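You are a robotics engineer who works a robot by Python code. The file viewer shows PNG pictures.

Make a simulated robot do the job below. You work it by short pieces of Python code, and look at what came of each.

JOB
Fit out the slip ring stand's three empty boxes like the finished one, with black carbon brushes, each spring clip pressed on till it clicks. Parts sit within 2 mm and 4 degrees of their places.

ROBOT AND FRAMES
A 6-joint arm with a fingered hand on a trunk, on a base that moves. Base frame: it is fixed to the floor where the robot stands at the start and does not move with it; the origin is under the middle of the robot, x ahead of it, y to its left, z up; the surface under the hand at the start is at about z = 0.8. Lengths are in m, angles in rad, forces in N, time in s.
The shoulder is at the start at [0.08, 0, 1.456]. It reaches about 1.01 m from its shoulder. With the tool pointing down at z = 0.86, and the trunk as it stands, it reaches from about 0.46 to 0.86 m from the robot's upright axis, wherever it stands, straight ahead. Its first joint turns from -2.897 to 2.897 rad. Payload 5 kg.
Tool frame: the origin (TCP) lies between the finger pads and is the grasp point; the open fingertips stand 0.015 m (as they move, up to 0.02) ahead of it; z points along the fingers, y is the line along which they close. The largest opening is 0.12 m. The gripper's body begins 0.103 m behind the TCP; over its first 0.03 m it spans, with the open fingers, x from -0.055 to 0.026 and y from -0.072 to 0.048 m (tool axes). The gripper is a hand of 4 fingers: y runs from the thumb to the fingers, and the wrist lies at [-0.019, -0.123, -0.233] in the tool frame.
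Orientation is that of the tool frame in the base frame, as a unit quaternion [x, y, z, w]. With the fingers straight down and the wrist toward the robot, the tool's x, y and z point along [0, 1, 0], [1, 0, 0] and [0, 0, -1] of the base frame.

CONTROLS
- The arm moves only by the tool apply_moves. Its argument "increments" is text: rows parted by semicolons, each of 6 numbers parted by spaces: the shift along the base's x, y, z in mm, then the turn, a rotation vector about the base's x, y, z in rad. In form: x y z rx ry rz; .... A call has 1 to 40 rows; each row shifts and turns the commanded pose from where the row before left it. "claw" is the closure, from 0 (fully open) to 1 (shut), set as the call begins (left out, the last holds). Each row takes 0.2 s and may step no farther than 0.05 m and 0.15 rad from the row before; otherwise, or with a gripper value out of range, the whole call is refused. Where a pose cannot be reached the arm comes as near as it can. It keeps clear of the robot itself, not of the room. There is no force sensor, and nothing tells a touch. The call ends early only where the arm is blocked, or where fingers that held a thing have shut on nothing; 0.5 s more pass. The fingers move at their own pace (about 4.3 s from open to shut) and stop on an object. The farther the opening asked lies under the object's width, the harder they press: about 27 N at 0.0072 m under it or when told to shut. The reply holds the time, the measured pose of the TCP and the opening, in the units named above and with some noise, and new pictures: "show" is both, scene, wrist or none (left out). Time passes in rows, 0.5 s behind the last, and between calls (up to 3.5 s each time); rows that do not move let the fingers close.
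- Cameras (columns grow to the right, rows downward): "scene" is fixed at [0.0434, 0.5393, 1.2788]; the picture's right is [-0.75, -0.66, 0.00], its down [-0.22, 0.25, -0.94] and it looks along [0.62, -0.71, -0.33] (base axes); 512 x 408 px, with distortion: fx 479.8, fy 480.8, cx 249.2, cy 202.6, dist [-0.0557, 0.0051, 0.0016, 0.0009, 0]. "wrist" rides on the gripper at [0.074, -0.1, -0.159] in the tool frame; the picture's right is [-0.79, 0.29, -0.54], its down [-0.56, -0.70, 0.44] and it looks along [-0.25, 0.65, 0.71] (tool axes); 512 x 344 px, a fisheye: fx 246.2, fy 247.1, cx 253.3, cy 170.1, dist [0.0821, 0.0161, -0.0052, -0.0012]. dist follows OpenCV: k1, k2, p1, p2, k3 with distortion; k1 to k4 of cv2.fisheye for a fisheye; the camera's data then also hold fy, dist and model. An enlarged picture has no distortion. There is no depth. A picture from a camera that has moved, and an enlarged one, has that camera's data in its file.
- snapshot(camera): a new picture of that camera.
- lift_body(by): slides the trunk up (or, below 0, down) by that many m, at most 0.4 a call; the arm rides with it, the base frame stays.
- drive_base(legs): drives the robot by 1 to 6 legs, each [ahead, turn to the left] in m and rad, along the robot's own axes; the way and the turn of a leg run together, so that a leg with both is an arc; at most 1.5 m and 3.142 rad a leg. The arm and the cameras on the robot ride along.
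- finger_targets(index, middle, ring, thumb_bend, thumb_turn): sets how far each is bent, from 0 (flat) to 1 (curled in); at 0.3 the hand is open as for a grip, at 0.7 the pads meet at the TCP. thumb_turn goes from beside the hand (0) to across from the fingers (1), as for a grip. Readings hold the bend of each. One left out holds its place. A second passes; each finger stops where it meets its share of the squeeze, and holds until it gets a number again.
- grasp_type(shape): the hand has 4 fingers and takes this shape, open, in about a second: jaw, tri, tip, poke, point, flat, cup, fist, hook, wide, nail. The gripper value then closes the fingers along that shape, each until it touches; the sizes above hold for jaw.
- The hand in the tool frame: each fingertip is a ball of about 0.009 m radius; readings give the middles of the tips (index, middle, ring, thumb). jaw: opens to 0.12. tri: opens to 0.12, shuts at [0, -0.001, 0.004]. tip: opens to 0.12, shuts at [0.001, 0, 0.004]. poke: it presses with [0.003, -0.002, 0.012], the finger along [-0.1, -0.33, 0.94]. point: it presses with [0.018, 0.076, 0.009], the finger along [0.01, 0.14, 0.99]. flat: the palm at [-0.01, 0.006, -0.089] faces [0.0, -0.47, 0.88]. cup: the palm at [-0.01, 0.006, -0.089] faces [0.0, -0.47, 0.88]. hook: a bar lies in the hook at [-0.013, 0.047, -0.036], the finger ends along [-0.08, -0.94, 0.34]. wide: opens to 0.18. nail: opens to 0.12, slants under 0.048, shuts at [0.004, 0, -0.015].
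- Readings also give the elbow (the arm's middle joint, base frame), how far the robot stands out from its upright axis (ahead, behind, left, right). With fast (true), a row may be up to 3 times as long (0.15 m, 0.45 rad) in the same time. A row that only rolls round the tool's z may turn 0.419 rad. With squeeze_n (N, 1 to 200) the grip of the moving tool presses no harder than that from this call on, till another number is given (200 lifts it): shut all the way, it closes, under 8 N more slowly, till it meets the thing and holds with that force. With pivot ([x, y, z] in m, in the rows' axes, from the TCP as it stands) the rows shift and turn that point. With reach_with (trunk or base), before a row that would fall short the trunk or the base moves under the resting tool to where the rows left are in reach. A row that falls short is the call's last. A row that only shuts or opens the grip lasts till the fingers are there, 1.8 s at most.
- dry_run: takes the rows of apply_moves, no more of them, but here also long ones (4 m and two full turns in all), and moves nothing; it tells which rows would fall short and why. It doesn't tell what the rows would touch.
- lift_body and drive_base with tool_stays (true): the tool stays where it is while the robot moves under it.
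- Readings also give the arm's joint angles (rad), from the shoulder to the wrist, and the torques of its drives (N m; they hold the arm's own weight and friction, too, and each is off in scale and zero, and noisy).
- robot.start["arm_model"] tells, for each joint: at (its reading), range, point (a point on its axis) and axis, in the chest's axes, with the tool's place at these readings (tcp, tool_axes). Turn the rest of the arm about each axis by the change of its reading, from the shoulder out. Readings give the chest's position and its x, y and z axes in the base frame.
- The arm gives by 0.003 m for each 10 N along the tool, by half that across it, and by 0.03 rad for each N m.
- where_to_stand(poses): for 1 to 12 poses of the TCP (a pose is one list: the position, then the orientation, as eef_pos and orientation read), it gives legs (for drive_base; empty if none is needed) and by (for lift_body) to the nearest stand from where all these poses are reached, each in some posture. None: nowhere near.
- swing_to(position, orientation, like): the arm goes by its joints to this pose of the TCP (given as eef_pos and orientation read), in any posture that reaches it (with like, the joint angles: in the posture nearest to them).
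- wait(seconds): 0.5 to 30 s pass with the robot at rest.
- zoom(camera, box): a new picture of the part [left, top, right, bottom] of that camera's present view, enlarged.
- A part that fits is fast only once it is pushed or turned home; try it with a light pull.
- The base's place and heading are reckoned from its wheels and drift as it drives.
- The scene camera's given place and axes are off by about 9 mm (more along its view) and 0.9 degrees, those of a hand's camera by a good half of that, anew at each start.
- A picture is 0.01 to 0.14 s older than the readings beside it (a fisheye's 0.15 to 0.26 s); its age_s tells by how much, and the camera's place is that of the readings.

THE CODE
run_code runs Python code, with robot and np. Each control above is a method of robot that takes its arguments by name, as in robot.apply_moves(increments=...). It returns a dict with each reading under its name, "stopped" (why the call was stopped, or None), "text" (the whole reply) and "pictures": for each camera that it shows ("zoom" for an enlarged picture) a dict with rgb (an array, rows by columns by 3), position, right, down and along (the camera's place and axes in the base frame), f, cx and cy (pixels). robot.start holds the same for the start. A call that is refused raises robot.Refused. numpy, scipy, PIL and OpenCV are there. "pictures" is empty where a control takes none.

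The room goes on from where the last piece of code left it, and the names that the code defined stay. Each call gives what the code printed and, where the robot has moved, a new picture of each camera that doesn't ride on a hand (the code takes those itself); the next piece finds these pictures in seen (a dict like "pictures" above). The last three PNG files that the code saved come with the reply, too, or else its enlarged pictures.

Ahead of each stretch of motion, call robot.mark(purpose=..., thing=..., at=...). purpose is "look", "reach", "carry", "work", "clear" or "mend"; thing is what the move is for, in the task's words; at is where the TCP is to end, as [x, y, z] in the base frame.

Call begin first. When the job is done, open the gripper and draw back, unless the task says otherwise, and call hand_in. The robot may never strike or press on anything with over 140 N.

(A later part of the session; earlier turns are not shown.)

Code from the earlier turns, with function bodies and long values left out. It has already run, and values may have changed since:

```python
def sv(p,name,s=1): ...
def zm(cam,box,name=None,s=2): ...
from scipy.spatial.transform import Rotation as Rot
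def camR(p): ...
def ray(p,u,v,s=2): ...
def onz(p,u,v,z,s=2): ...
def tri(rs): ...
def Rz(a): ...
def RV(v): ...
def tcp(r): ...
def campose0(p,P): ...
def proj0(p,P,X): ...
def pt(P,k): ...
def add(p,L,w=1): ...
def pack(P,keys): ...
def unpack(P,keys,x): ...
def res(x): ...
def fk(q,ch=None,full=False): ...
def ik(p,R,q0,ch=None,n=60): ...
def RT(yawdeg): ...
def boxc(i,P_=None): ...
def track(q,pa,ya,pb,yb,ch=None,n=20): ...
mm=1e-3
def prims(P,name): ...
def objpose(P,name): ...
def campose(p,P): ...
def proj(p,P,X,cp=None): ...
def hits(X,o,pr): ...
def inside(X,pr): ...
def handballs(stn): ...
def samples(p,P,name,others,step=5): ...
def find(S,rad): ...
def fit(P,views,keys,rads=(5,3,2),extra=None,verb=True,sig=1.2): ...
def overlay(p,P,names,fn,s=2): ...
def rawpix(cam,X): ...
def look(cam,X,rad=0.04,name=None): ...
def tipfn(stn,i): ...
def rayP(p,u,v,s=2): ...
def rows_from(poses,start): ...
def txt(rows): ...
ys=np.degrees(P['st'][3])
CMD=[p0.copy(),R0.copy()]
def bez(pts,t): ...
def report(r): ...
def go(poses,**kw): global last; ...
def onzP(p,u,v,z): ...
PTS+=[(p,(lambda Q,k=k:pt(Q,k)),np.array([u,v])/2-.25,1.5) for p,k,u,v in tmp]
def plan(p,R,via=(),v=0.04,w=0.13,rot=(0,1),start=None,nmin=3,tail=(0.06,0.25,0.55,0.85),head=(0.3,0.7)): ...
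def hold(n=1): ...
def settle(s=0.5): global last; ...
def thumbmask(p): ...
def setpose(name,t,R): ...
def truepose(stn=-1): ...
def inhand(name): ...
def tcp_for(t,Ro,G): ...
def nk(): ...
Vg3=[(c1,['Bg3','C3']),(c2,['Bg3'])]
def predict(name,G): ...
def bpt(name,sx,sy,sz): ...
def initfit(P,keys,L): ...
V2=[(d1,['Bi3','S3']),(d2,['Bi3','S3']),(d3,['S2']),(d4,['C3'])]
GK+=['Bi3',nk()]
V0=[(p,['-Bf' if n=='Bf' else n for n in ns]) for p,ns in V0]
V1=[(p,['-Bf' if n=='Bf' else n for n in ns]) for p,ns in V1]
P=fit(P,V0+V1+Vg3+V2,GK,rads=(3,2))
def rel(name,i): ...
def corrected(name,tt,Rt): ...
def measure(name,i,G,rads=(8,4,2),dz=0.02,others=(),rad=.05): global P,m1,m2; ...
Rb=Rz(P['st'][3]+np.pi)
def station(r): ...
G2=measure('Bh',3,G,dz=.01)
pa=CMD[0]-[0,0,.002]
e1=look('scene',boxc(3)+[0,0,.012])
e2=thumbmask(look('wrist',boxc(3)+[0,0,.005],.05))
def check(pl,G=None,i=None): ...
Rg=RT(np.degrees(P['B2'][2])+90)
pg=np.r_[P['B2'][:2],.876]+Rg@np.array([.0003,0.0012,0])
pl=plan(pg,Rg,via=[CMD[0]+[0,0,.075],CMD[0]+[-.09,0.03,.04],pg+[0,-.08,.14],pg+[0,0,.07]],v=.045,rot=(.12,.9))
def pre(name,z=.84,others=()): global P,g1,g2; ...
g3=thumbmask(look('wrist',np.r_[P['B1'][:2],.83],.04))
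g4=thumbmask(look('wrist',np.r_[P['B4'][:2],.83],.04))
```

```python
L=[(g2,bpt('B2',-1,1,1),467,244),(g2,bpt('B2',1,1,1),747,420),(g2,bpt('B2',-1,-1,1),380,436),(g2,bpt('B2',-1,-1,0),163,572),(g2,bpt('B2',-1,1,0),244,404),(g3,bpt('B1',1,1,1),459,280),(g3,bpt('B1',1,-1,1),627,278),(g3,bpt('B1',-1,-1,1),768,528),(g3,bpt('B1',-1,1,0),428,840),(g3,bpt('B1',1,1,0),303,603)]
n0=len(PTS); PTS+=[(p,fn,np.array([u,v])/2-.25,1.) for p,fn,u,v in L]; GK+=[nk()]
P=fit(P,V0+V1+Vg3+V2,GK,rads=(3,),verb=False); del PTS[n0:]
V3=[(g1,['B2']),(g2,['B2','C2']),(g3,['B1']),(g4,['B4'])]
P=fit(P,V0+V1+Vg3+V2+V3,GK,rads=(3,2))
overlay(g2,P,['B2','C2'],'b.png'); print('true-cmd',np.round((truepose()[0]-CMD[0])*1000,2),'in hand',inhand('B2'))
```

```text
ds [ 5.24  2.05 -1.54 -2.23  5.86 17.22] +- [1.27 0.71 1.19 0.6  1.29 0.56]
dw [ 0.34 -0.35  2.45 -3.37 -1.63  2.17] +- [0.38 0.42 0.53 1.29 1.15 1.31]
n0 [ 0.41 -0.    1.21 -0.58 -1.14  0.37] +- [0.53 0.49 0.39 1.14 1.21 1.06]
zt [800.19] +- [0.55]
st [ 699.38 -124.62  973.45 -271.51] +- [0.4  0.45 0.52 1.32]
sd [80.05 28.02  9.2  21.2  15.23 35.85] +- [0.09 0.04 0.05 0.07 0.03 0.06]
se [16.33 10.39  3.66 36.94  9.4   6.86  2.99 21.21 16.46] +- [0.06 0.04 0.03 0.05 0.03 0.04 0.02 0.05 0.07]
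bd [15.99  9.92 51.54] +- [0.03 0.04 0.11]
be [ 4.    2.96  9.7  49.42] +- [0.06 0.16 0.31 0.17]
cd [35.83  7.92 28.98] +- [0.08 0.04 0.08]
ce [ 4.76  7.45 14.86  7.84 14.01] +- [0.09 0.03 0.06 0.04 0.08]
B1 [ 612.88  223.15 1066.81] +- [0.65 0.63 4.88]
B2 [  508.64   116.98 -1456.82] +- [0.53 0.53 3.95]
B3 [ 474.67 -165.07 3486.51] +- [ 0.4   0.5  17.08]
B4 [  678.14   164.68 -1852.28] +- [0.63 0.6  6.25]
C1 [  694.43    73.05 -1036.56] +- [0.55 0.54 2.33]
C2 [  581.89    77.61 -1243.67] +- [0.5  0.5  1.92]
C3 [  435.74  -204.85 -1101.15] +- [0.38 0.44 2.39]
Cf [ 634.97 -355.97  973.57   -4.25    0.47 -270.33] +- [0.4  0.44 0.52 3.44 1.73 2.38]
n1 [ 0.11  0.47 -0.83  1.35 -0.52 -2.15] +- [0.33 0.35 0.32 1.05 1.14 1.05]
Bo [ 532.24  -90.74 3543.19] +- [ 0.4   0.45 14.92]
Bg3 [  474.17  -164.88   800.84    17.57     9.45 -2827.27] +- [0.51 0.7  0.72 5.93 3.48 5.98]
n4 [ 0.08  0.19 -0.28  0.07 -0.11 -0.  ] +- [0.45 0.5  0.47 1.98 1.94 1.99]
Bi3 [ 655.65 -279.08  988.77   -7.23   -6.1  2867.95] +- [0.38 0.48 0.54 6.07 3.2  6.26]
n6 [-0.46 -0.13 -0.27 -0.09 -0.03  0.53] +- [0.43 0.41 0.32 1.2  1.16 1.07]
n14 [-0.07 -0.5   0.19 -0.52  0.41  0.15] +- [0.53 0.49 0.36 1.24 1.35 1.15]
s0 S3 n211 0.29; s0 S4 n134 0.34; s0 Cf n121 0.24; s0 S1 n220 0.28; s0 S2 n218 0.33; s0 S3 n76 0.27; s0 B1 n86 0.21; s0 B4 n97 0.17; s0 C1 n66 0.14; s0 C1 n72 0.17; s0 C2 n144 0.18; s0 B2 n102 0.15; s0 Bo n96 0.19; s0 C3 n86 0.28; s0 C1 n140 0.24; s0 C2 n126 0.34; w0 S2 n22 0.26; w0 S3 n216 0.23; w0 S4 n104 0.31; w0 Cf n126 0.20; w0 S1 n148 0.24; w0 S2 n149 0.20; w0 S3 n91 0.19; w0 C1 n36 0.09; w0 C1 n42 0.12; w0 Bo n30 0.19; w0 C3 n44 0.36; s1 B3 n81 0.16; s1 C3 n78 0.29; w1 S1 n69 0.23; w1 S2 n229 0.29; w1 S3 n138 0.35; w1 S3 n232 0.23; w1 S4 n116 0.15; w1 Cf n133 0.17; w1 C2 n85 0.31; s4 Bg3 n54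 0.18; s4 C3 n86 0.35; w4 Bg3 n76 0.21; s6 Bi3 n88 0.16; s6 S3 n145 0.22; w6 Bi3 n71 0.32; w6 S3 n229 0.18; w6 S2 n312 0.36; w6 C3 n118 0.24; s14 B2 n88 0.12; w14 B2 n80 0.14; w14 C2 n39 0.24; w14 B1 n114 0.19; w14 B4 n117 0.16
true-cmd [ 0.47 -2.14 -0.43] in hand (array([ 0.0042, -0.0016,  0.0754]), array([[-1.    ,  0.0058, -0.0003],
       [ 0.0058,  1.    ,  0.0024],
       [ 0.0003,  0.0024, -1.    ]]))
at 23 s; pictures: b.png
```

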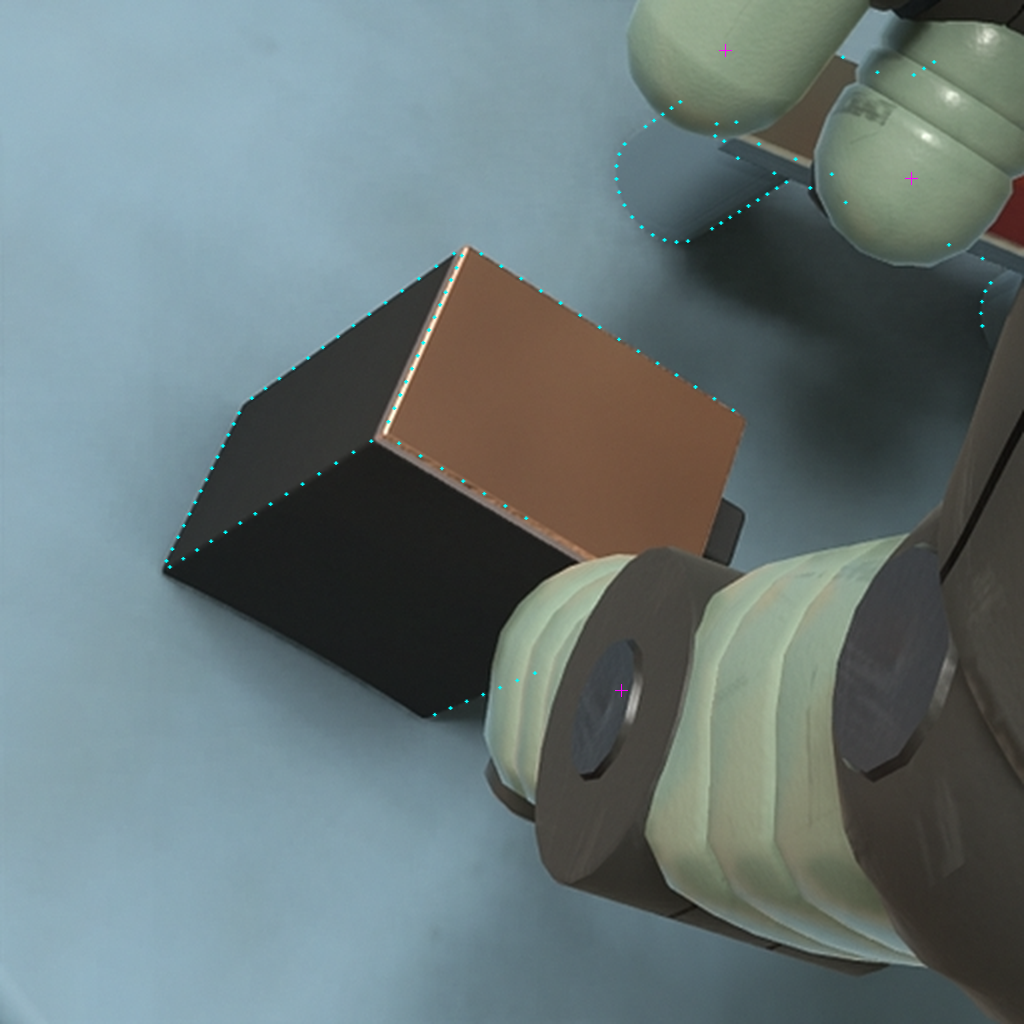

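```python
def grasp_pose(name,g):
    p,R=truepose(); t,Ro=objpose(P,name); yaw=np.degrees(np.arctan2(Ro[1,0],Ro[0,0]))+90; cur=np.degrees(np.arctan2(CMD[1][1,1],CMD[1][0,1])); yaw=cur+(yaw-cur+90)%180-90
    Rg=RT(yaw); return CMD[0]+(t-Rg@np.array(g)-p),Rg
pg,Rg=grasp_pose('B2',[0,-.0015,.0465])
r=go(plan(pg,Rg,via=[pg+[0,0,.02]],v=.012,tail=(.25,.7),head=(.7,)))
r=go(hold(),claw=1.0,squeeze_n=12)
def post(name,hn,z=.84):
    global P,g1,g2
    setpose(hn,*objpose(P,name))
    g1=look('scene',np.r_[P[name][:2],z]); g2=thumbmask(look('wrist',np.r_[P[name][:2],z],.045)); N=[hn]
    P=fit(P,[(g1,N),(g2,N)],[hn,nk()],rads=(12,6,3,2)); overlay(g1,P,N,'a.png');overlay(g2,P,N,'b.png'); g=inhand(hn); print(g); return g
G=post('B2','Bh')
Rb=Rz(P['st'][3]+np.pi)
pt_,Rt_=tcp_for(boxc(2)+[0,0,.014],Rb,G)
pl=plan(pt_,Rt_,via=[CMD[0]+[0,0,.13],CMD[0]+[0.03,-0.12,.18],pt_+[-.07,.03,.012],pt_+[-.005,0,.016]],v=.045,w=.14,rot=(.06,.94)); check(pl,G,2)
```

```text
4 rows
t 23.9 stopped None pos [0.5098 0.1187 0.8474] err mm [ 0.14 -0.59  0.27] rot mrad [-2.8 -0.2  2. ] width 0.0367
 tips [[0.0105, 0.028, 0.0046], [-0.0114, 0.028, 0.0049], [-0.0334, -0.0086, -0.0651], [0.0001, -0.0291, 0.0034]] bend [0.57, 0.57, 0.95, 0.58, 1.0]
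 q [-0.269, -0.143, 0.0, 1.92, -0.101, -1.14, 0.164] tq [-3.67, 9.23, 3.32, 13.8, -0.22, 1.51, -0.04] chest [0.0003, 0.0005, 1.4554]
 cam-derived err mm [-0.16 -2.37 -0.13] [-2.2  0.4  1.7]
1 rows
t 25.6 stopped None pos [0.5099 0.1187 0.8475] err mm [ 0.24 -0.59  0.37] rot mrad [ 0.2 -2.8  2. ] width 0.0146
 tips [[0.0119, 0.0165, 0.0049], [-0.011, 0.0164, 0.0048], [-0.033, -0.0072, -0.0725], [0.0008, -0.0178, 0.0043]] bend [0.65, 0.65, 0.99, 0.65, 1.0]
 q [-0.269, -0.143, 0.0, 1.922, -0.101, -1.138, 0.164] tq [-3.57, 9.7, 2.5, 13.97, -0.17, 1.52, 0.03] chest [0.0004, 0.0005, 1.4554]
 cam-derived err mm [-0.   -2.33  0.06] [-2.  -0.5  1.7]
Bh [  509.86   116.7    799.42    17.26    43.17 -1452.62] +- [0.56 0.46 0.54 3.16 5.32 5.25]
n16 [ 0.72  0.68  0.25  0.26 -0.26 -0.02] +- [0.38 0.37 0.41 1.93 1.96 1.98]
s16 Bh n56 0.14; w16 Bh n78 0.16
(array([-0.0008, -0.0007,  0.048 ]), array([[-0.9997,  0.003 , -0.0239],
       [ 0.002 ,  0.9991,  0.0415],
       [ 0.024 ,  0.0414, -0.9989]]))
[0.5098 0.1188 0.8598] 7 [-0.2483  0.2627 -0.1616] [ 1.957 -1.18   0.162] 0.0
[0.5112 0.1136 0.889 ] 6 [-0.2455  0.2581 -0.1325] [ 2.031 -1.266  0.138] 0.0
[0.5163 0.0958 0.9269] 3 [-0.2358  0.2423 -0.0946] [ 2.118 -1.383  0.142] 0.0
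[0.5249 0.0691 0.957 ] -3 [-0.2204  0.2188 -0.0645] [ 2.173 -1.485  0.202] 0.0
[0.5338 0.0435 0.9763] -11 [-0.205   0.1964 -0.0451] [ 2.194 -1.559  0.274] 0.0
[0.5428 0.0196 0.9903] -19 [-0.1901  0.1756 -0.0312] [ 2.194 -1.619  0.347] 0.0
[ 0.5519 -0.0033  1.0011] -26 [-0.1753  0.156  -0.0203] [ 2.179 -1.671  0.42 ] 0.0
[ 0.5612 -0.0252  1.01  ] -34 [-0.1605  0.1373 -0.0115] [ 2.152 -1.718  0.492] 0.0
[ 0.5708 -0.0464  1.0173] -41 [-0.1458  0.1194 -0.0041] [ 2.113 -1.761  0.566] 0.0
[ 0.5806 -0.0669  1.0235] -49 [-0.131   0.1023  0.0021] [ 2.063 -1.801  0.641] 0.0
[ 0.5907 -0.0866  1.0287] -56 [-0.1161  0.0859  0.0073] [ 2.003 -1.839  0.719] 0.0
[ 0.6011 -0.1056  1.0331] -64 [-0.1011  0.0704  0.0117] [ 1.932 -1.874  0.801] 0.0
[ 0.6119 -0.124   1.0368] -71 [-0.0859  0.0556  0.0154] [ 1.851 -1.907  0.888] 0.0
[ 0.6232 -0.1415  1.0398] -79 [-0.0704  0.0418  0.0184] [ 1.758 -1.938  0.981] 0.0
[ 0.6351 -0.1583  1.042 ] -87 [-0.0546  0.0288  0.0206] [ 1.652 -1.966  1.083] 0.0
[ 0.648  -0.1743  1.0434] -94 [-0.038   0.0169  0.022 ] [ 1.53  -1.991  1.196] 0.0
[ 0.6605 -0.1874  1.0434] -101 [-0.0225  0.0077  0.022 ] [ 1.407 -2.006  1.304] 0.0
[ 0.671  -0.1962  1.0418] -105 [-0.0101  0.0021  0.0204] [ 1.305 -2.006  1.385] 0.0
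[ 0.6789 -0.2007  1.0376] -106 [-0.0013 -0.0001  0.0162] [ 1.245 -1.987  1.42 ] 0.0
[ 0.6801 -0.201   1.0354] -106 [0.    0.    0.014] [ 1.235 -1.981  1.426] 0.0
every row is in reach
at 26 s; pictures: scene, a.png, b.png
```

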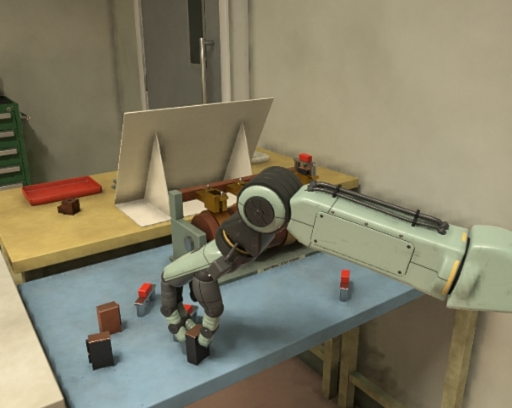

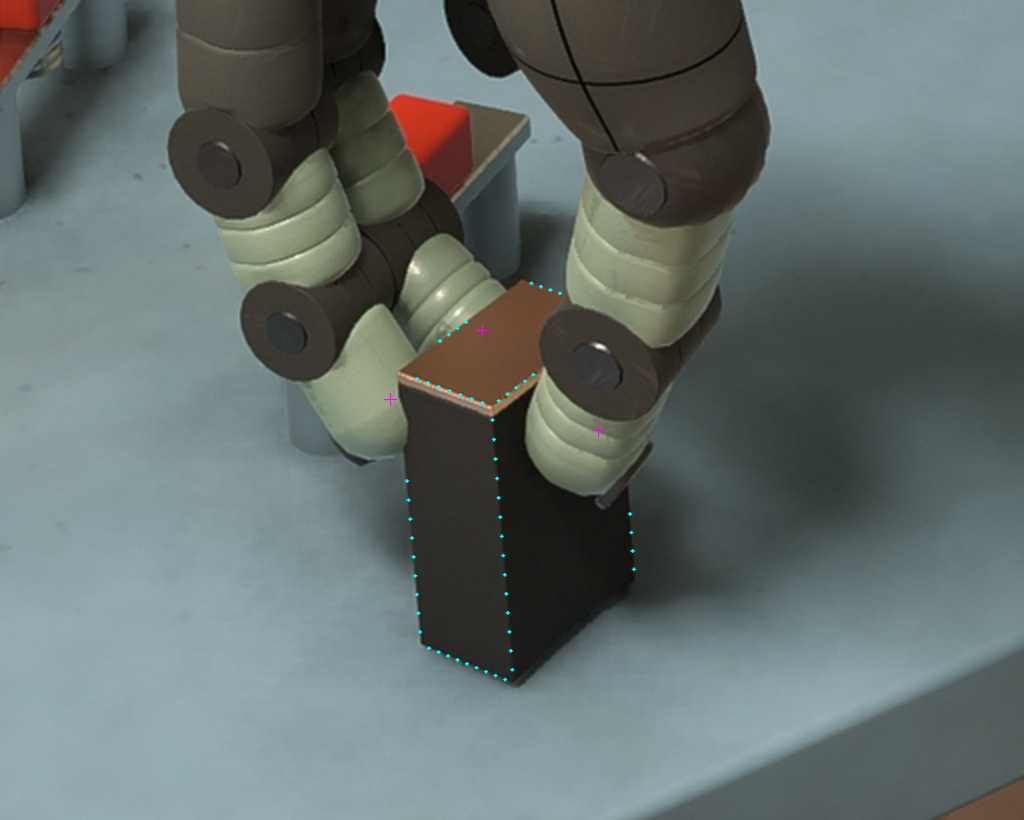

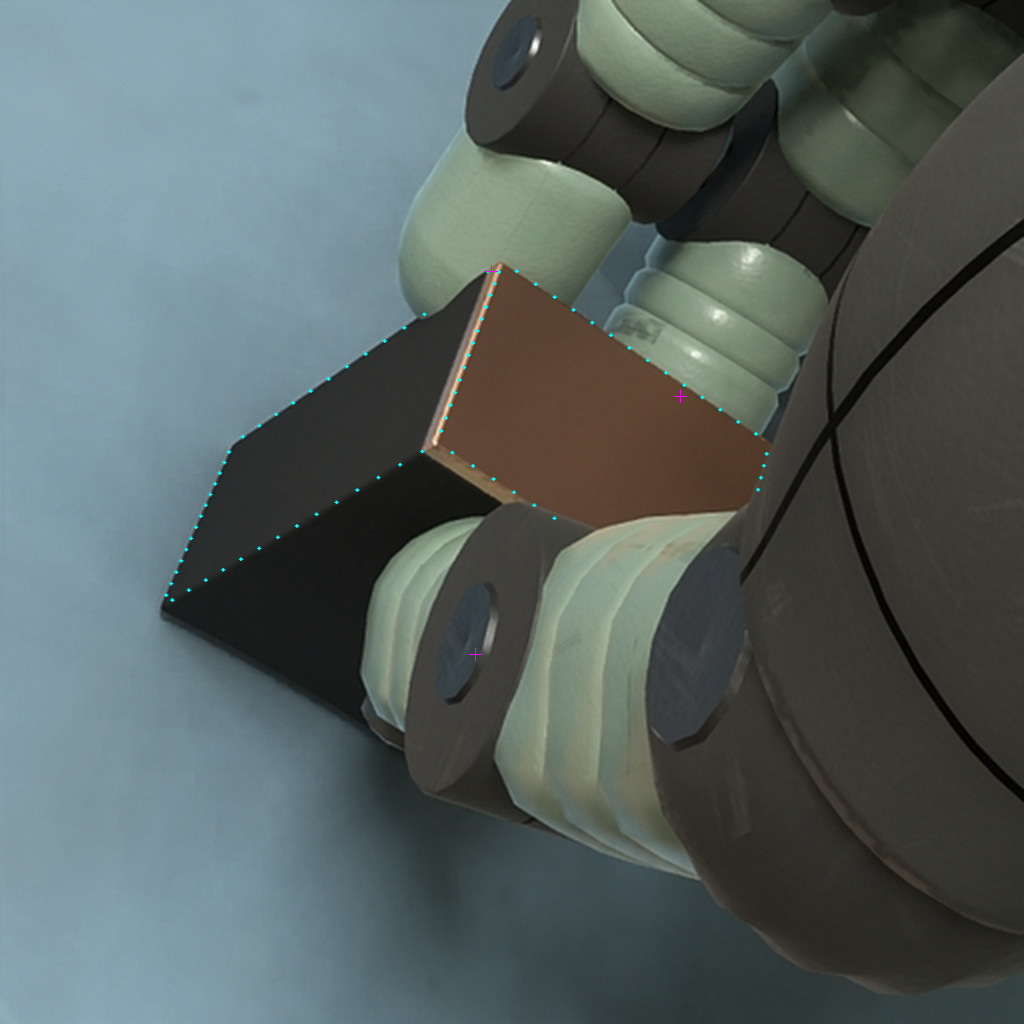

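```python
Rt_=RV(0.6*Rot.from_matrix(Rt_@RT(ys-90).T).as_rotvec())@RT(ys-90); pt_=boxc(2)+[0,0,.013]-Rt_@G[0]
pl=plan(pt_,Rt_,via=[CMD[0]+[0,0,.13],CMD[0]+[0.03,-0.12,.18],pt_+[-.07,.03,.012],pt_+[-.005,0,.016]],v=.045,w=.14,rot=(.06,.94))
robot.mark(purpose='carry',thing='black carbon brush',at=[float(v) for v in boxc(2)+[0,0,.017]])
r=go(pl); r=settle(); G=measure('Bh',2,G,rads=(12,6,3,2),dz=.025)
```

```text
20 rows
t 30.1 stopped None pos [ 0.679  -0.201   1.0336] err mm [-0.48  0.62 -0.84] rot mrad [-5.5 -0.9  0.1] width 0.0145
 tips [[0.0119, 0.0165, 0.0049], [-0.011, 0.0164, 0.0048], [-0.034, -0.0047, -0.0783], [0.0008, -0.0178, 0.0043]] bend [0.65, 0.65, 1.0, 0.65, 1.0]
 q [0.119, 0.709, 0.0, 1.248, -0.733, -1.976, 1.429] tq [-2.62, 27.16, 2.73, 12.06, -1.44, 0.55, -0.15] chest [0.0005, 0.0004, 1.4555]
 cam-derived err mm [ 1.16  0.11 -0.71] [-4.9  2.1 -1.6]
t 30.6 stopped None pos [ 0.679  -0.2013  1.0337] err mm [-0.48  0.32 -0.74] rot mrad [-5.5 -0.9  0.1] width 0.0145
 tips [[0.0119, 0.0165, 0.0049], [-0.011, 0.0164, 0.0048], [-0.034, -0.0047, -0.0783], [0.0008, -0.0178, 0.0043]] bend [0.65, 0.65, 1.0, 0.65, 1.0]
 q [0.119, 0.709, 0.0, 1.25, -0.733, -1.974, 1.428] tq [-3.09, 27.13, 2.89, 12.66, -1.47, 0.48, -0.1] chest [0.0005, 0.0004, 1.4554]
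 cam-derived err mm [ 1.17 -0.12 -0.67] [-5.   1.5 -1.3]
Bh [ 680.49 -202.15  988.43    6.53  -10.62 2870.29] +- [0.1  0.21 0.16 6.41 3.48 5.78]
n18 [ 0.24 -1.12  0.71  0.23 -0.86 -0.78] +- [0.14 0.15 0.27 1.44 1.52 1.24]
s18 Bh n75 0.29; s18 S2 n175 0.23; w18 Bh n74 0.20; w18 S2 n235 0.15
Bh vs box 2 mm [ 2.59  0.3  14.99] deg [ 0.52 -0.49  0.01]
in hand [ 0.     -0.0019  0.046 ] [-0.1563 -0.0975 -0.0571]
at 31 s; pictures: scene, a.png, b.png
```

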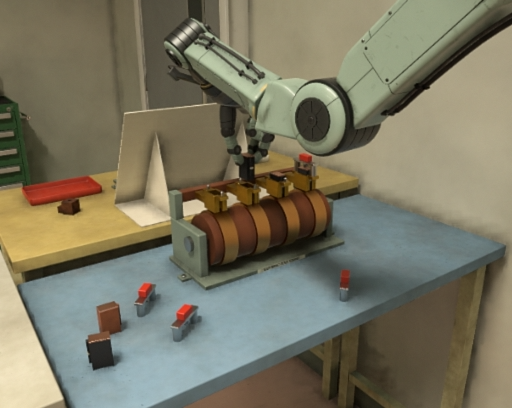

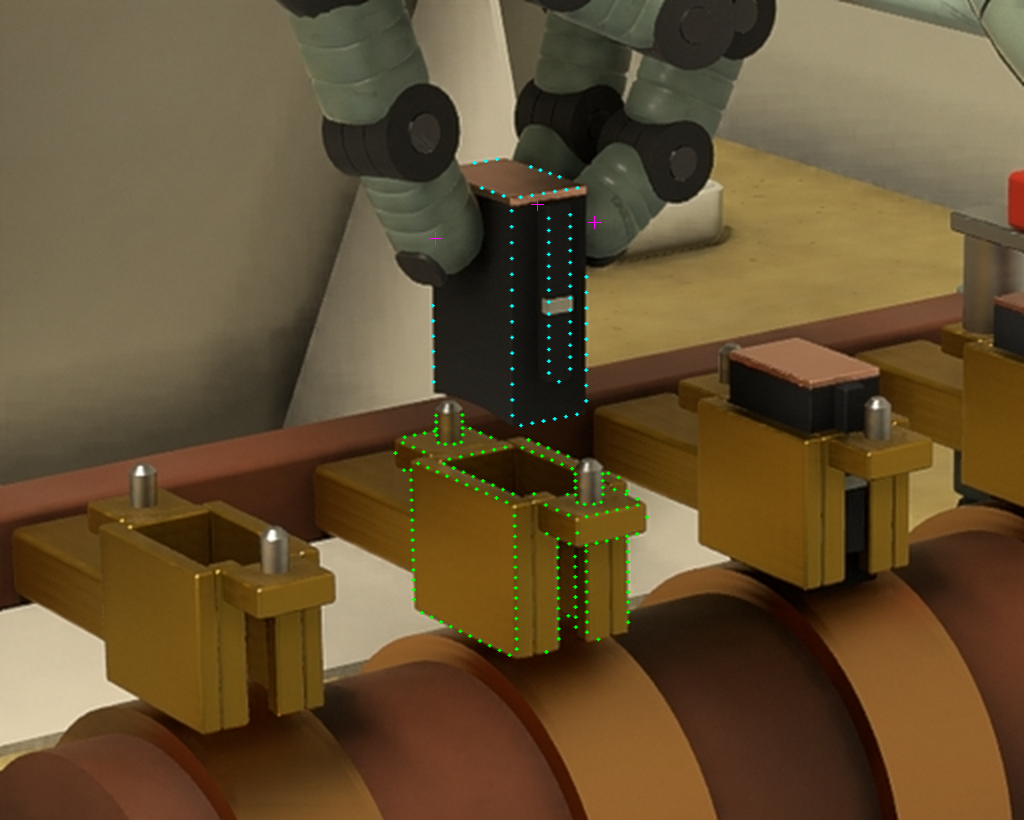

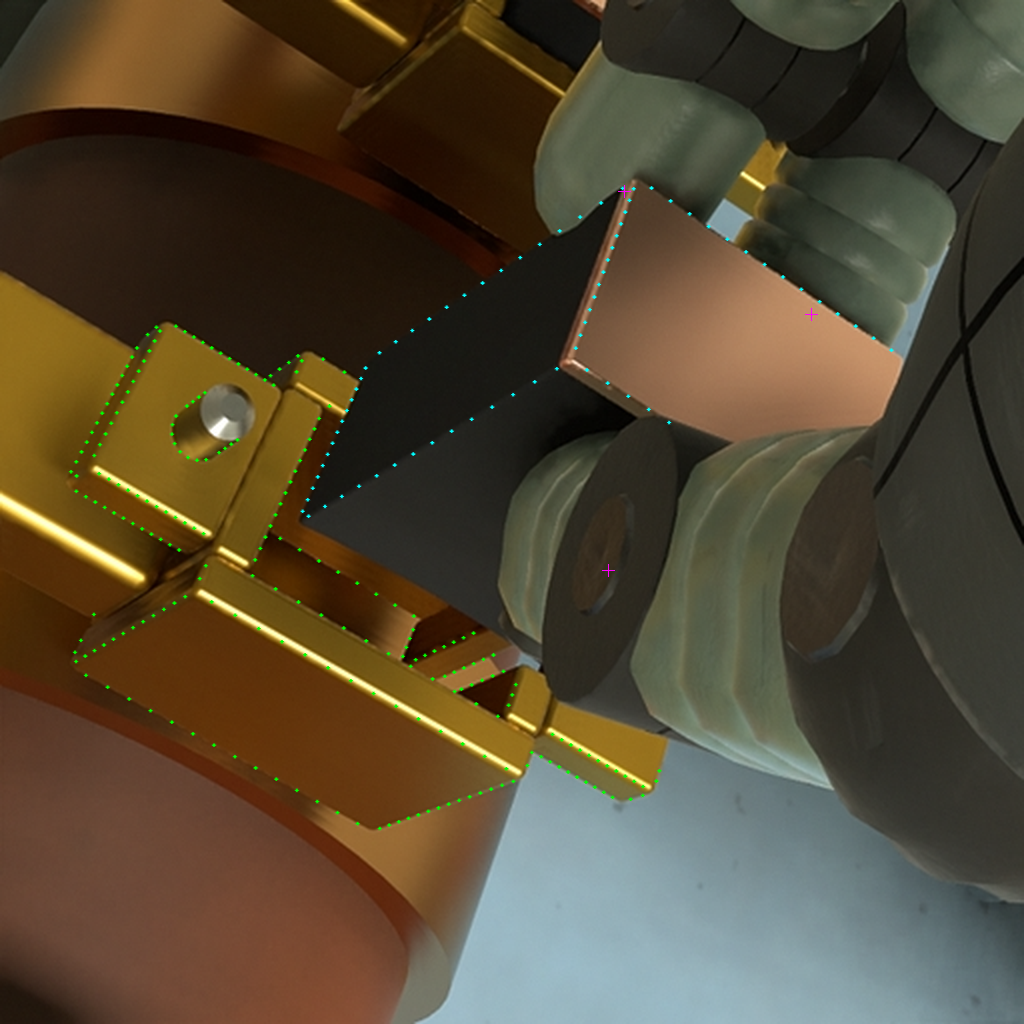

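```python
pl=plan(*corrected('Bh',boxc(2)+[0,0,.004],Rb),v=.006,tail=(.1,.4,.8),head=(.7,)); r=go(pl+[pl[-1]]); G=measure('Bh',2,G)
```

```text
5 rows
t 31.7 stopped None pos [ 0.6778 -0.2018  1.0236] err mm [ 0.41 -0.89  0.15] rot mrad [2.7 0.4 0.1] width 0.0145
 tips [[0.0119, 0.0165, 0.0049], [-0.011, 0.0164, 0.0048], [-0.034, -0.0047, -0.0783], [0.0008, -0.0178, 0.0043]] bend [0.65, 0.65, 1.0, 0.65, 1.0]
 q [0.117, 0.702, 0.0, 1.229, -0.73, -1.963, 1.438] tq [-3.38, 26.79, 3.07, 12.74, -1.46, 0.47, -0.11] chest [0.0004, 0.0003, 1.4555]
 cam-derived err mm [ 0.66 -2.81 -1.1 ] [ 3.6  1.  -0.2]
Bh [ 677.72 -201.64  977.16    2.96    2.17 2873.52] +- [0.12 0.22 0.18 6.62 3.72 6.22]
n19 [ 0.64  1.51  0.86  1.93 -0.01 -0.74] +- [0.15 0.16 0.3  1.64 1.67 1.43]
s19 Bh n77 0.35; s19 S2 n149 0.23; w19 Bh n74 0.23; w19 S2 n184 0.29
Bh vs box 2 mm [-0.21  0.04  3.71] deg [0.13 0.16 0.2 ]
in hand [ 0.0001 -0.0016  0.046 ] [-0.4331  0.018  -0.1269]
at 32 s; pictures: scene, a.png, b.png
```

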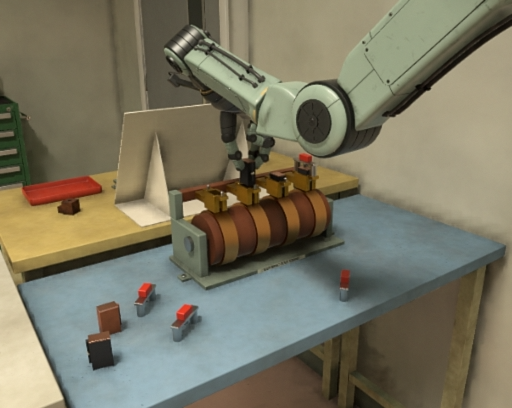

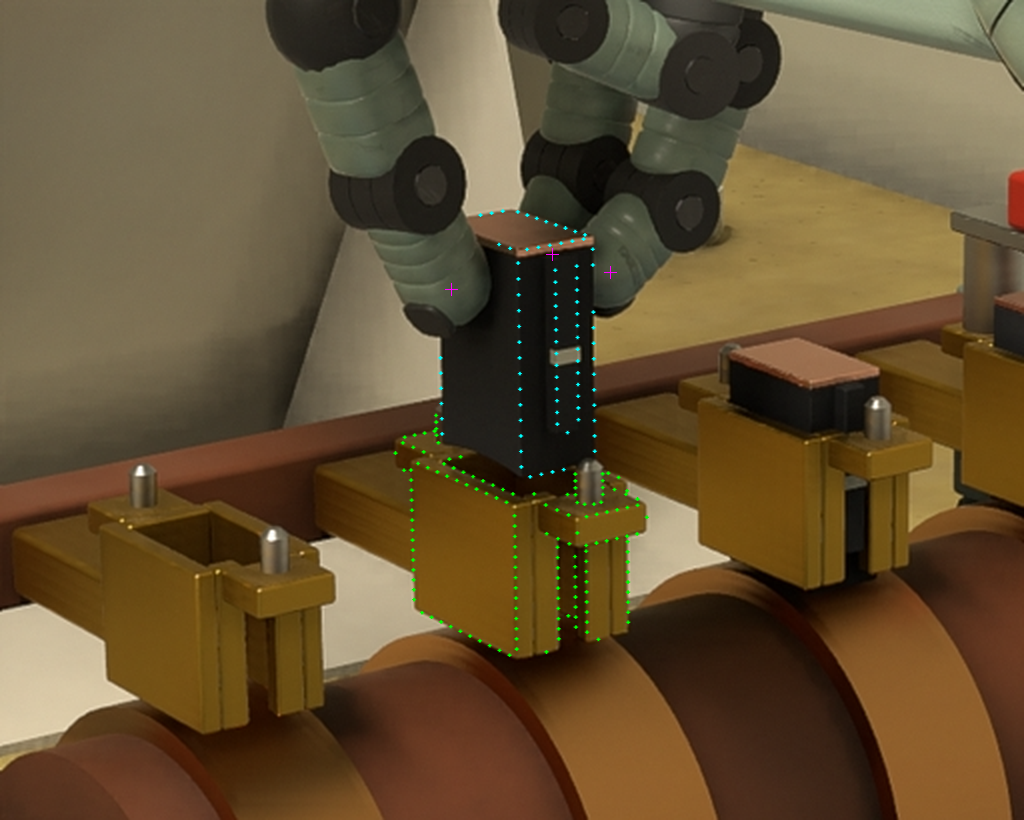

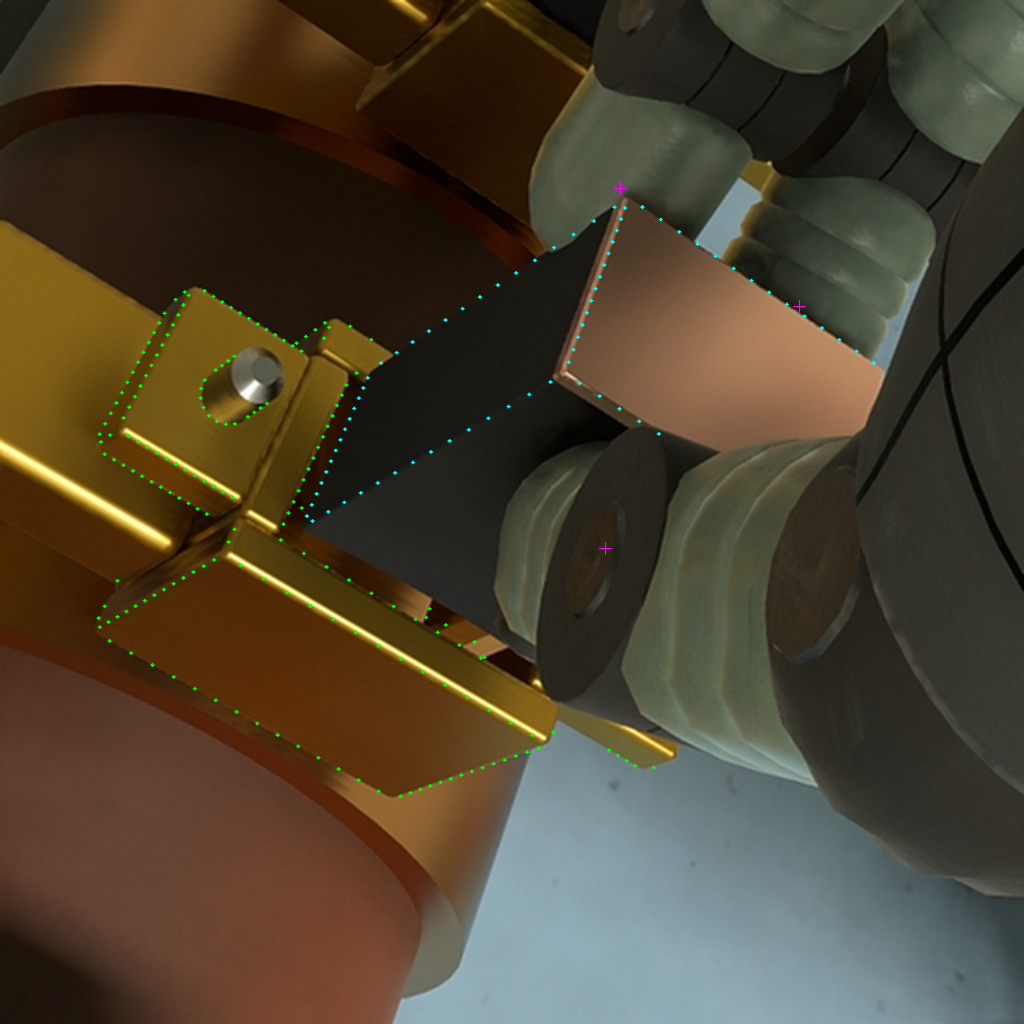

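```python
def insert(i,depth):
    global G2
    z0=objpose(P,'Bh')[0][2]-boxc(i)[2]; pa,Ra=CMD[0].copy(),CMD[1].copy()
    go([(pa-[0,0,z*mm],Ra) for z in (1.2,2.8,4.6,7,10)]); G2=measure('Bh',i,G)
    z=objpose(P,'Bh')[0][2]-boxc(i)[2]
    if z>z0-0.008: print('NOT ENTERED'); return False
    D=(z0+depth)*1000-10
    go([(pa-[0,0,(10+D*u)*mm],Ra) for u in (.14,.36,.62,.85,1)]); G2=measure('Bh',i,G,dz=.01); return True
ok=insert(2,.0285)
```

```text
5 rows
t 33.0 stopped None pos [ 0.6771 -0.202   1.0122] err mm [-0.29 -1.09 -1.25] rot mrad [2.7 0.4 0.1] width 0.0145
 tips [[0.0119, 0.0165, 0.0049], [-0.011, 0.0164, 0.0048], [-0.034, -0.0047, -0.0783], [0.0008, -0.0178, 0.0043]] bend [0.65, 0.65, 1.0, 0.65, 1.0]
 q [0.117, 0.693, 0.0, 1.21, -0.723, -1.944, 1.457] tq [-3.71, 27.54, 2.9, 12.47, -1.38, 0.45, -0.05] chest [0.0006, 0.0003, 1.4554]
 cam-derived err mm [ 1.4  -0.84 -0.95] [ 4.1  2.8 -0.1]
Bh [ 677.59 -201.21  968.69   14.64    1.38 2866.44] +- [0.2  0.24 0.32 7.68 6.   6.71]
n20 [-0.66 -0.61  2.01  0.09 -0.28 -1.8 ] +- [0.16 0.17 0.35 1.75 1.78 1.7 ]
s20 Bh n56 0.20; s20 S2 n139 0.28; w20 Bh n58 0.25; w20 S2 n160 0.36
Bh vs box 2 mm [-0.45  0.43 -4.76] deg [ 0.79  0.3  -0.21]
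in hand [ 0.0004 -0.0024  0.0458] [ 0.7594 -0.0883  0.3316]
5 rows
t 34.5 stopped None pos [ 0.6771 -0.202   0.99  ] err mm [-0.29 -1.09 -1.24] rot mrad [2.7 0.4 0.1] width 0.0145
 tips [[0.0119, 0.0165, 0.0049], [-0.011, 0.0164, 0.0048], [-0.034, -0.0047, -0.0783], [0.0008, -0.0178, 0.0043]] bend [0.65, 0.65, 1.0, 0.65, 1.0]
 q [0.117, 0.681, 0.0, 1.169, -0.71, -1.904, 1.496] tq [-4.0, 26.25, 3.19, 12.55, -1.47, 0.16, -0.08] chest [0.0006, 0.0002, 1.4554]
 cam-derived err mm [ 2.09 -1.14 -1.34] [2.3 0.4 0.1]
Bh [ 677.48 -201.3   944.52    2.52    3.23 2867.84] +- [ 0.45  0.63  0.16 14.31  9.03  8.24]
n21 [-1.26  0.37  0.76  0.44  0.49 -0.01] +- [0.14 0.16 0.31 1.78 1.76 1.66]
s21 Bh n38 0.15; s21 S2 n113 0.22; w21 Bh n46 0.21; w21 S2 n143 0.23
Bh vs box 2 mm [ -0.53   0.31 -28.92] deg [ 0.09  0.22 -0.13]
in hand [ 0.0003 -0.0016  0.0461] [ 0.1199 -0.1148  0.3797]
at 34 s; pictures: scene, a.png, b.png
```

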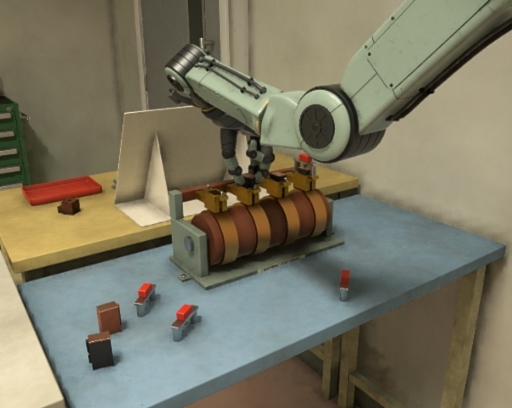

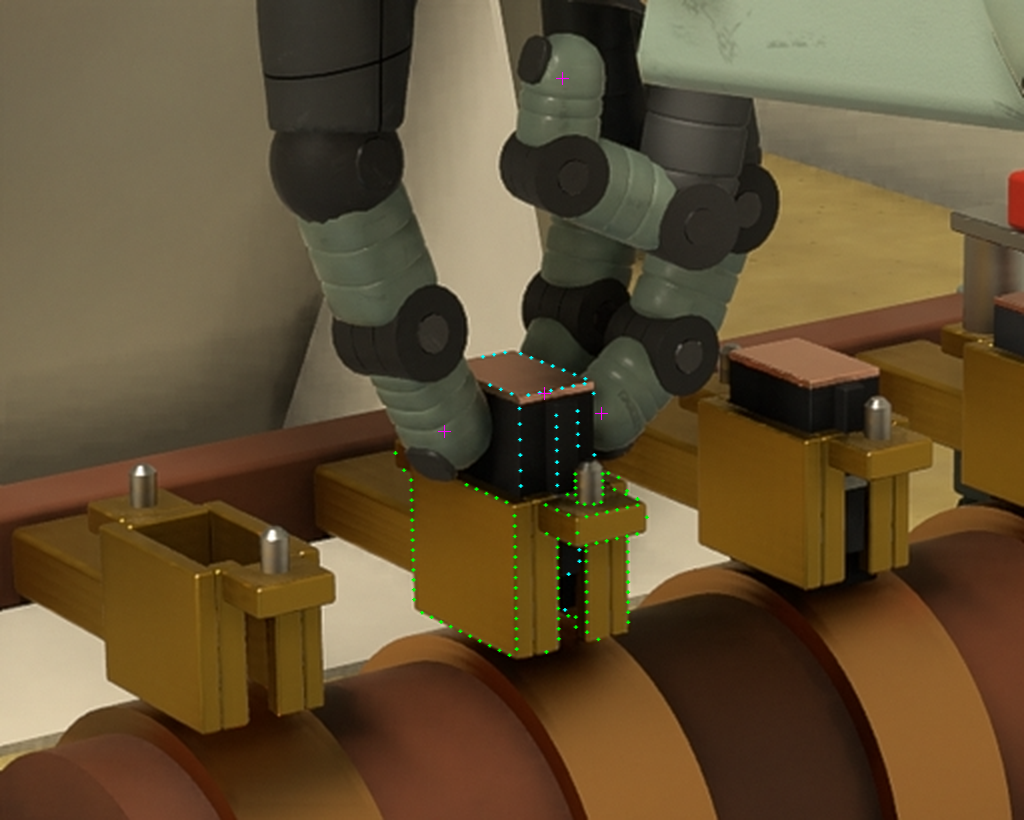

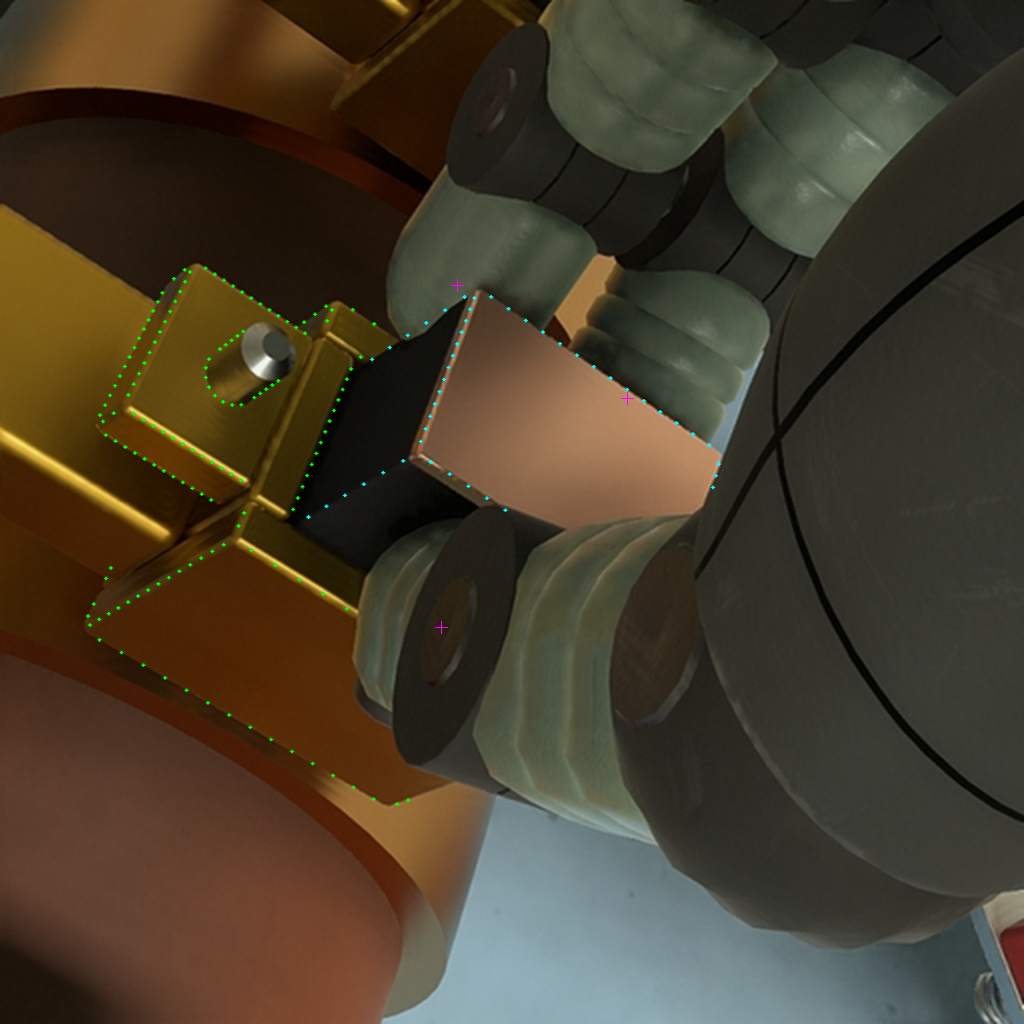

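```python
robot.mark(purpose='clear',thing='black carbon brush',at=[float(v) for v in CMD[0]])
r=go(hold(2),claw=0.68)
setpose('Bs2',boxc(2)+[0,0,-.0403],Rb);setpose('Bs3',boxc(3)+[0,0,-.0403],Rb);setpose('Bf',boxc(4)+[0,0,-.0403],Rb)
assert r['width']>0.026
Rg=RT(np.degrees(P['B1'][2])-90); pg=np.r_[P['B1'][:2],.876]+Rg@np.array([.001,0.001,0])
pl=plan(pg,Rg,via=[CMD[0]+[0,0,.07],CMD[0]+[-.04,0.02,.05],pg+[0,-.08,.14],pg+[0,0,.07]],v=.045,rot=(.12,.9)); check(pl,None,2)
e1=look('scene',boxc(2)+[0,0,.012]); overlay(e1,P,['Bs2','-S2','Bs3','-S3'],'a.png')
```

```text
2 rows
t 36.2 stopped None pos [ 0.6778 -0.2023  0.9907] err mm [ 0.41 -1.39 -0.54] rot mrad [2.7 0.4 0.1] width 0.0367
 tips [[0.0103, 0.0283, 0.0052], [-0.0116, 0.0281, 0.0046], [-0.0329, -0.0081, -0.0663], [-0.0001, -0.0292, 0.0037]] bend [0.57, 0.57, 0.95, 0.58, 1.0]
 q [0.117, 0.681, 0.0, 1.169, -0.71, -1.904, 1.496] tq [-3.53, 26.9, 2.95, 11.89, -1.45, 0.37, -0.07] chest [0.0004, 0.0003, 1.4554]
 cam-derived err mm [ 1.39 -1.23  0.68] [2.3 1.7 0.1]
[ 0.6767 -0.2003  1.0046] -106 [-0.0019  0.0005  0.0162] [ 1.205 -1.933  1.472] 0.0
[ 0.6685 -0.1845  1.0284] -105 [-0.0141  0.0135  0.0399] [ 1.307 -2.002  1.416] 0.0
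[ 0.6572 -0.1468  1.0338] -97 [-0.0349  0.0469  0.0454] [ 1.455 -2.007  1.312] 0.0048
[ 0.6496 -0.1114  1.0319] -90 [-0.0517  0.079   0.0434] [ 1.557 -2.007  1.232] 0.0007
[ 0.6432 -0.0758  1.0274] -83 [-0.0674  0.1116  0.039 ] [ 1.634 -1.988  1.168] 0.0
[ 0.6377 -0.0397  1.0214] -75 [-0.0823  0.1449  0.033 ] [ 1.693 -1.961  1.115] 0.0
[ 0.6328 -0.0031  1.0139] -68 [-0.0968  0.1789  0.0255] [ 1.735 -1.926  1.07 ] 0.0
[0.6284 0.034  1.005 ] -60 [-0.111   0.2135  0.0165] [ 1.761 -1.884  1.031] 0.0
[0.6245 0.0716 0.9942] -53 [-0.1248  0.2488  0.0058] [ 1.772 -1.834  0.998] 0.0
[0.621  0.1099 0.981 ] -46 [-0.1384  0.2849 -0.0074] [ 1.765 -1.774  0.968] 0.0
[0.618  0.1494 0.9637] -38 [-0.1519  0.3221 -0.0247] [ 1.737 -1.701  0.945] 0.0
[0.6157 0.1873 0.9402] -32 [-0.1643  0.3581 -0.0483] [ 1.679 -1.613  0.937] 0.0
[0.6145 0.2131 0.9125] -29 [-0.1723  0.3826 -0.0759] [ 1.596 -1.536  0.973] 0.0
[0.6143 0.2222 0.8898] -29 [-0.175   0.3913 -0.0987] [ 1.526 -1.486  1.022] 0.0
[0.6142 0.2235 0.8787] -29 [-0.1754  0.3926 -0.1098] [ 1.495 -1.46   1.041] 0.0
[0.6142 0.2235 0.876 ] -29 [-0.1754  0.3926 -0.1124] [ 1.488 -1.454  1.045] 0.0
every row is in reach
at 36 s; pictures: scene, a.png
```

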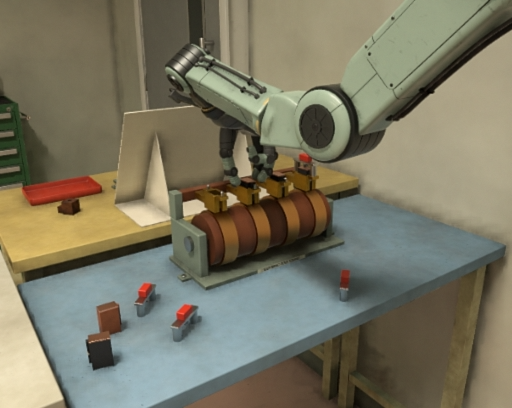

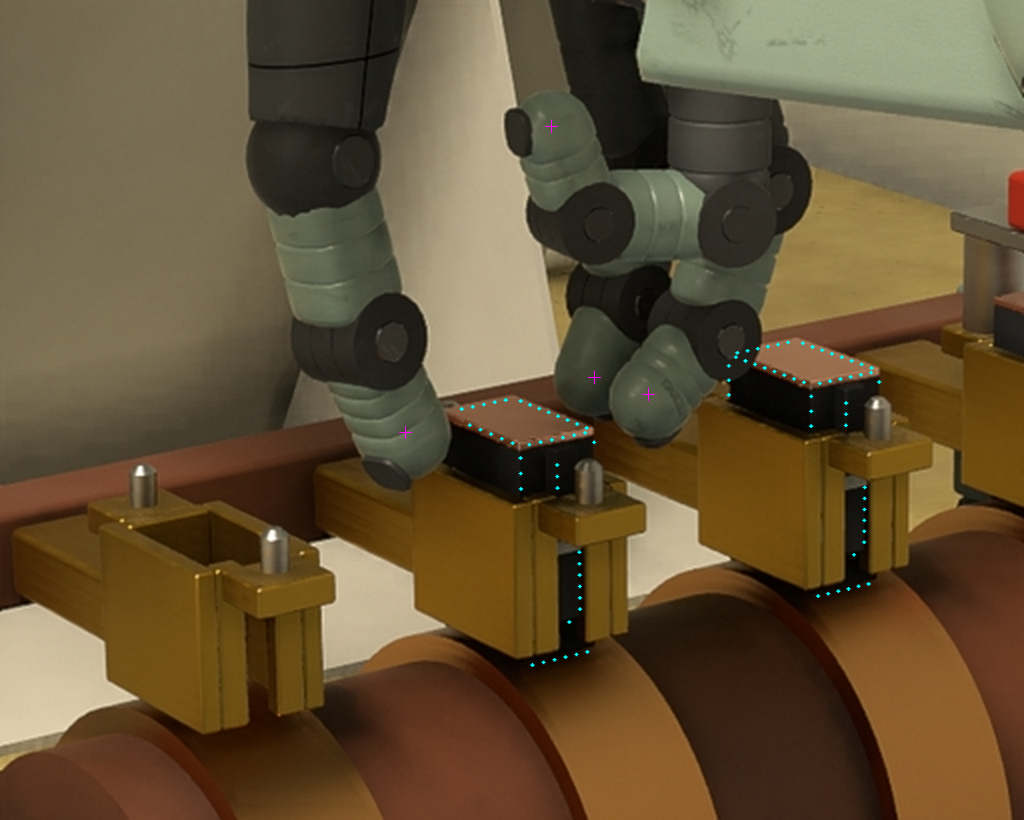

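```python
pl=plan(pg,Rg,via=[CMD[0]+[0,0,.062],CMD[0]+[-.07,0.02,.035],pg+[0,-.08,.125],pg+[0,0,.07]],v=.045,rot=(.04,.85)); check(pl[:5],None,2)
robot.mark(purpose='reach',thing='black carbon brush',at=[float(pg[0]),float(pg[1]),0.847])
r=go(pl); pre('B1',others=['B4'])
```

```text
[ 0.676  -0.2002  1.0038] -106 [-0.0026  0.0005  0.0154] [ 1.207 -1.933  1.472] 0.0
[ 0.6655 -0.188   1.0209] -101 [-0.0159  0.0094  0.0324] [ 1.343 -1.967  1.367] 0.0
[ 0.6546 -0.1647  1.025 ] -94 [-0.0327  0.0289  0.0365] [ 1.48  -1.965  1.255] 0.0
[ 0.646  -0.138   1.0242] -87 [-0.048   0.0524  0.0358] [ 1.585 -1.952  1.168] 0.0
[ 0.6389 -0.1085  1.0213] -80 [-0.0627  0.079   0.0329] [ 1.668 -1.932  1.096] 0.0
every row is in reach
17 rows
t 40.0 stopped None pos [0.6134 0.2229 0.8764] err mm [-0.84 -0.64  0.4 ] rot mrad [ 3.4  2.  -0.7] width 0.0367
 tips [[0.0103, 0.0283, 0.0052], [-0.0116, 0.0281, 0.0046], [-0.0329, -0.0081, -0.0663], [-0.0001, -0.0292, 0.0037]] bend [0.57, 0.57, 0.95, 0.58, 1.0]
 q [-0.567, 0.291, 0.0, 1.489, -0.559, -1.456, 1.047] tq [-3.31, 18.88, 2.98, 13.35, -1.06, 1.0, -0.18] chest [0.0005, 0.0006, 1.4555]
 cam-derived err mm [-1.05 -0.92  0.85] [ 1.8  0.8 -0.6]
B1 [ 612.59  223.32 1070.75] +- [0.32 0.17 6.01]
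n23 [ 0.88  0.44  0.38  0.28 -0.21 -0.7 ] +- [0.33 0.27 0.42 1.64 1.72 1.86]
s23 B1 n65 0.16; s23 B4 n47 0.27; w23 B1 n83 0.30; w23 B4 n7 1.46
change [-0.291   0.1742  3.9446]
true-cmd [-0.16 -0.48  1.23] in hand [-0.0006 -0.0013  0.077 ]
at 40 s; pictures: scene, a.png, b.png
```

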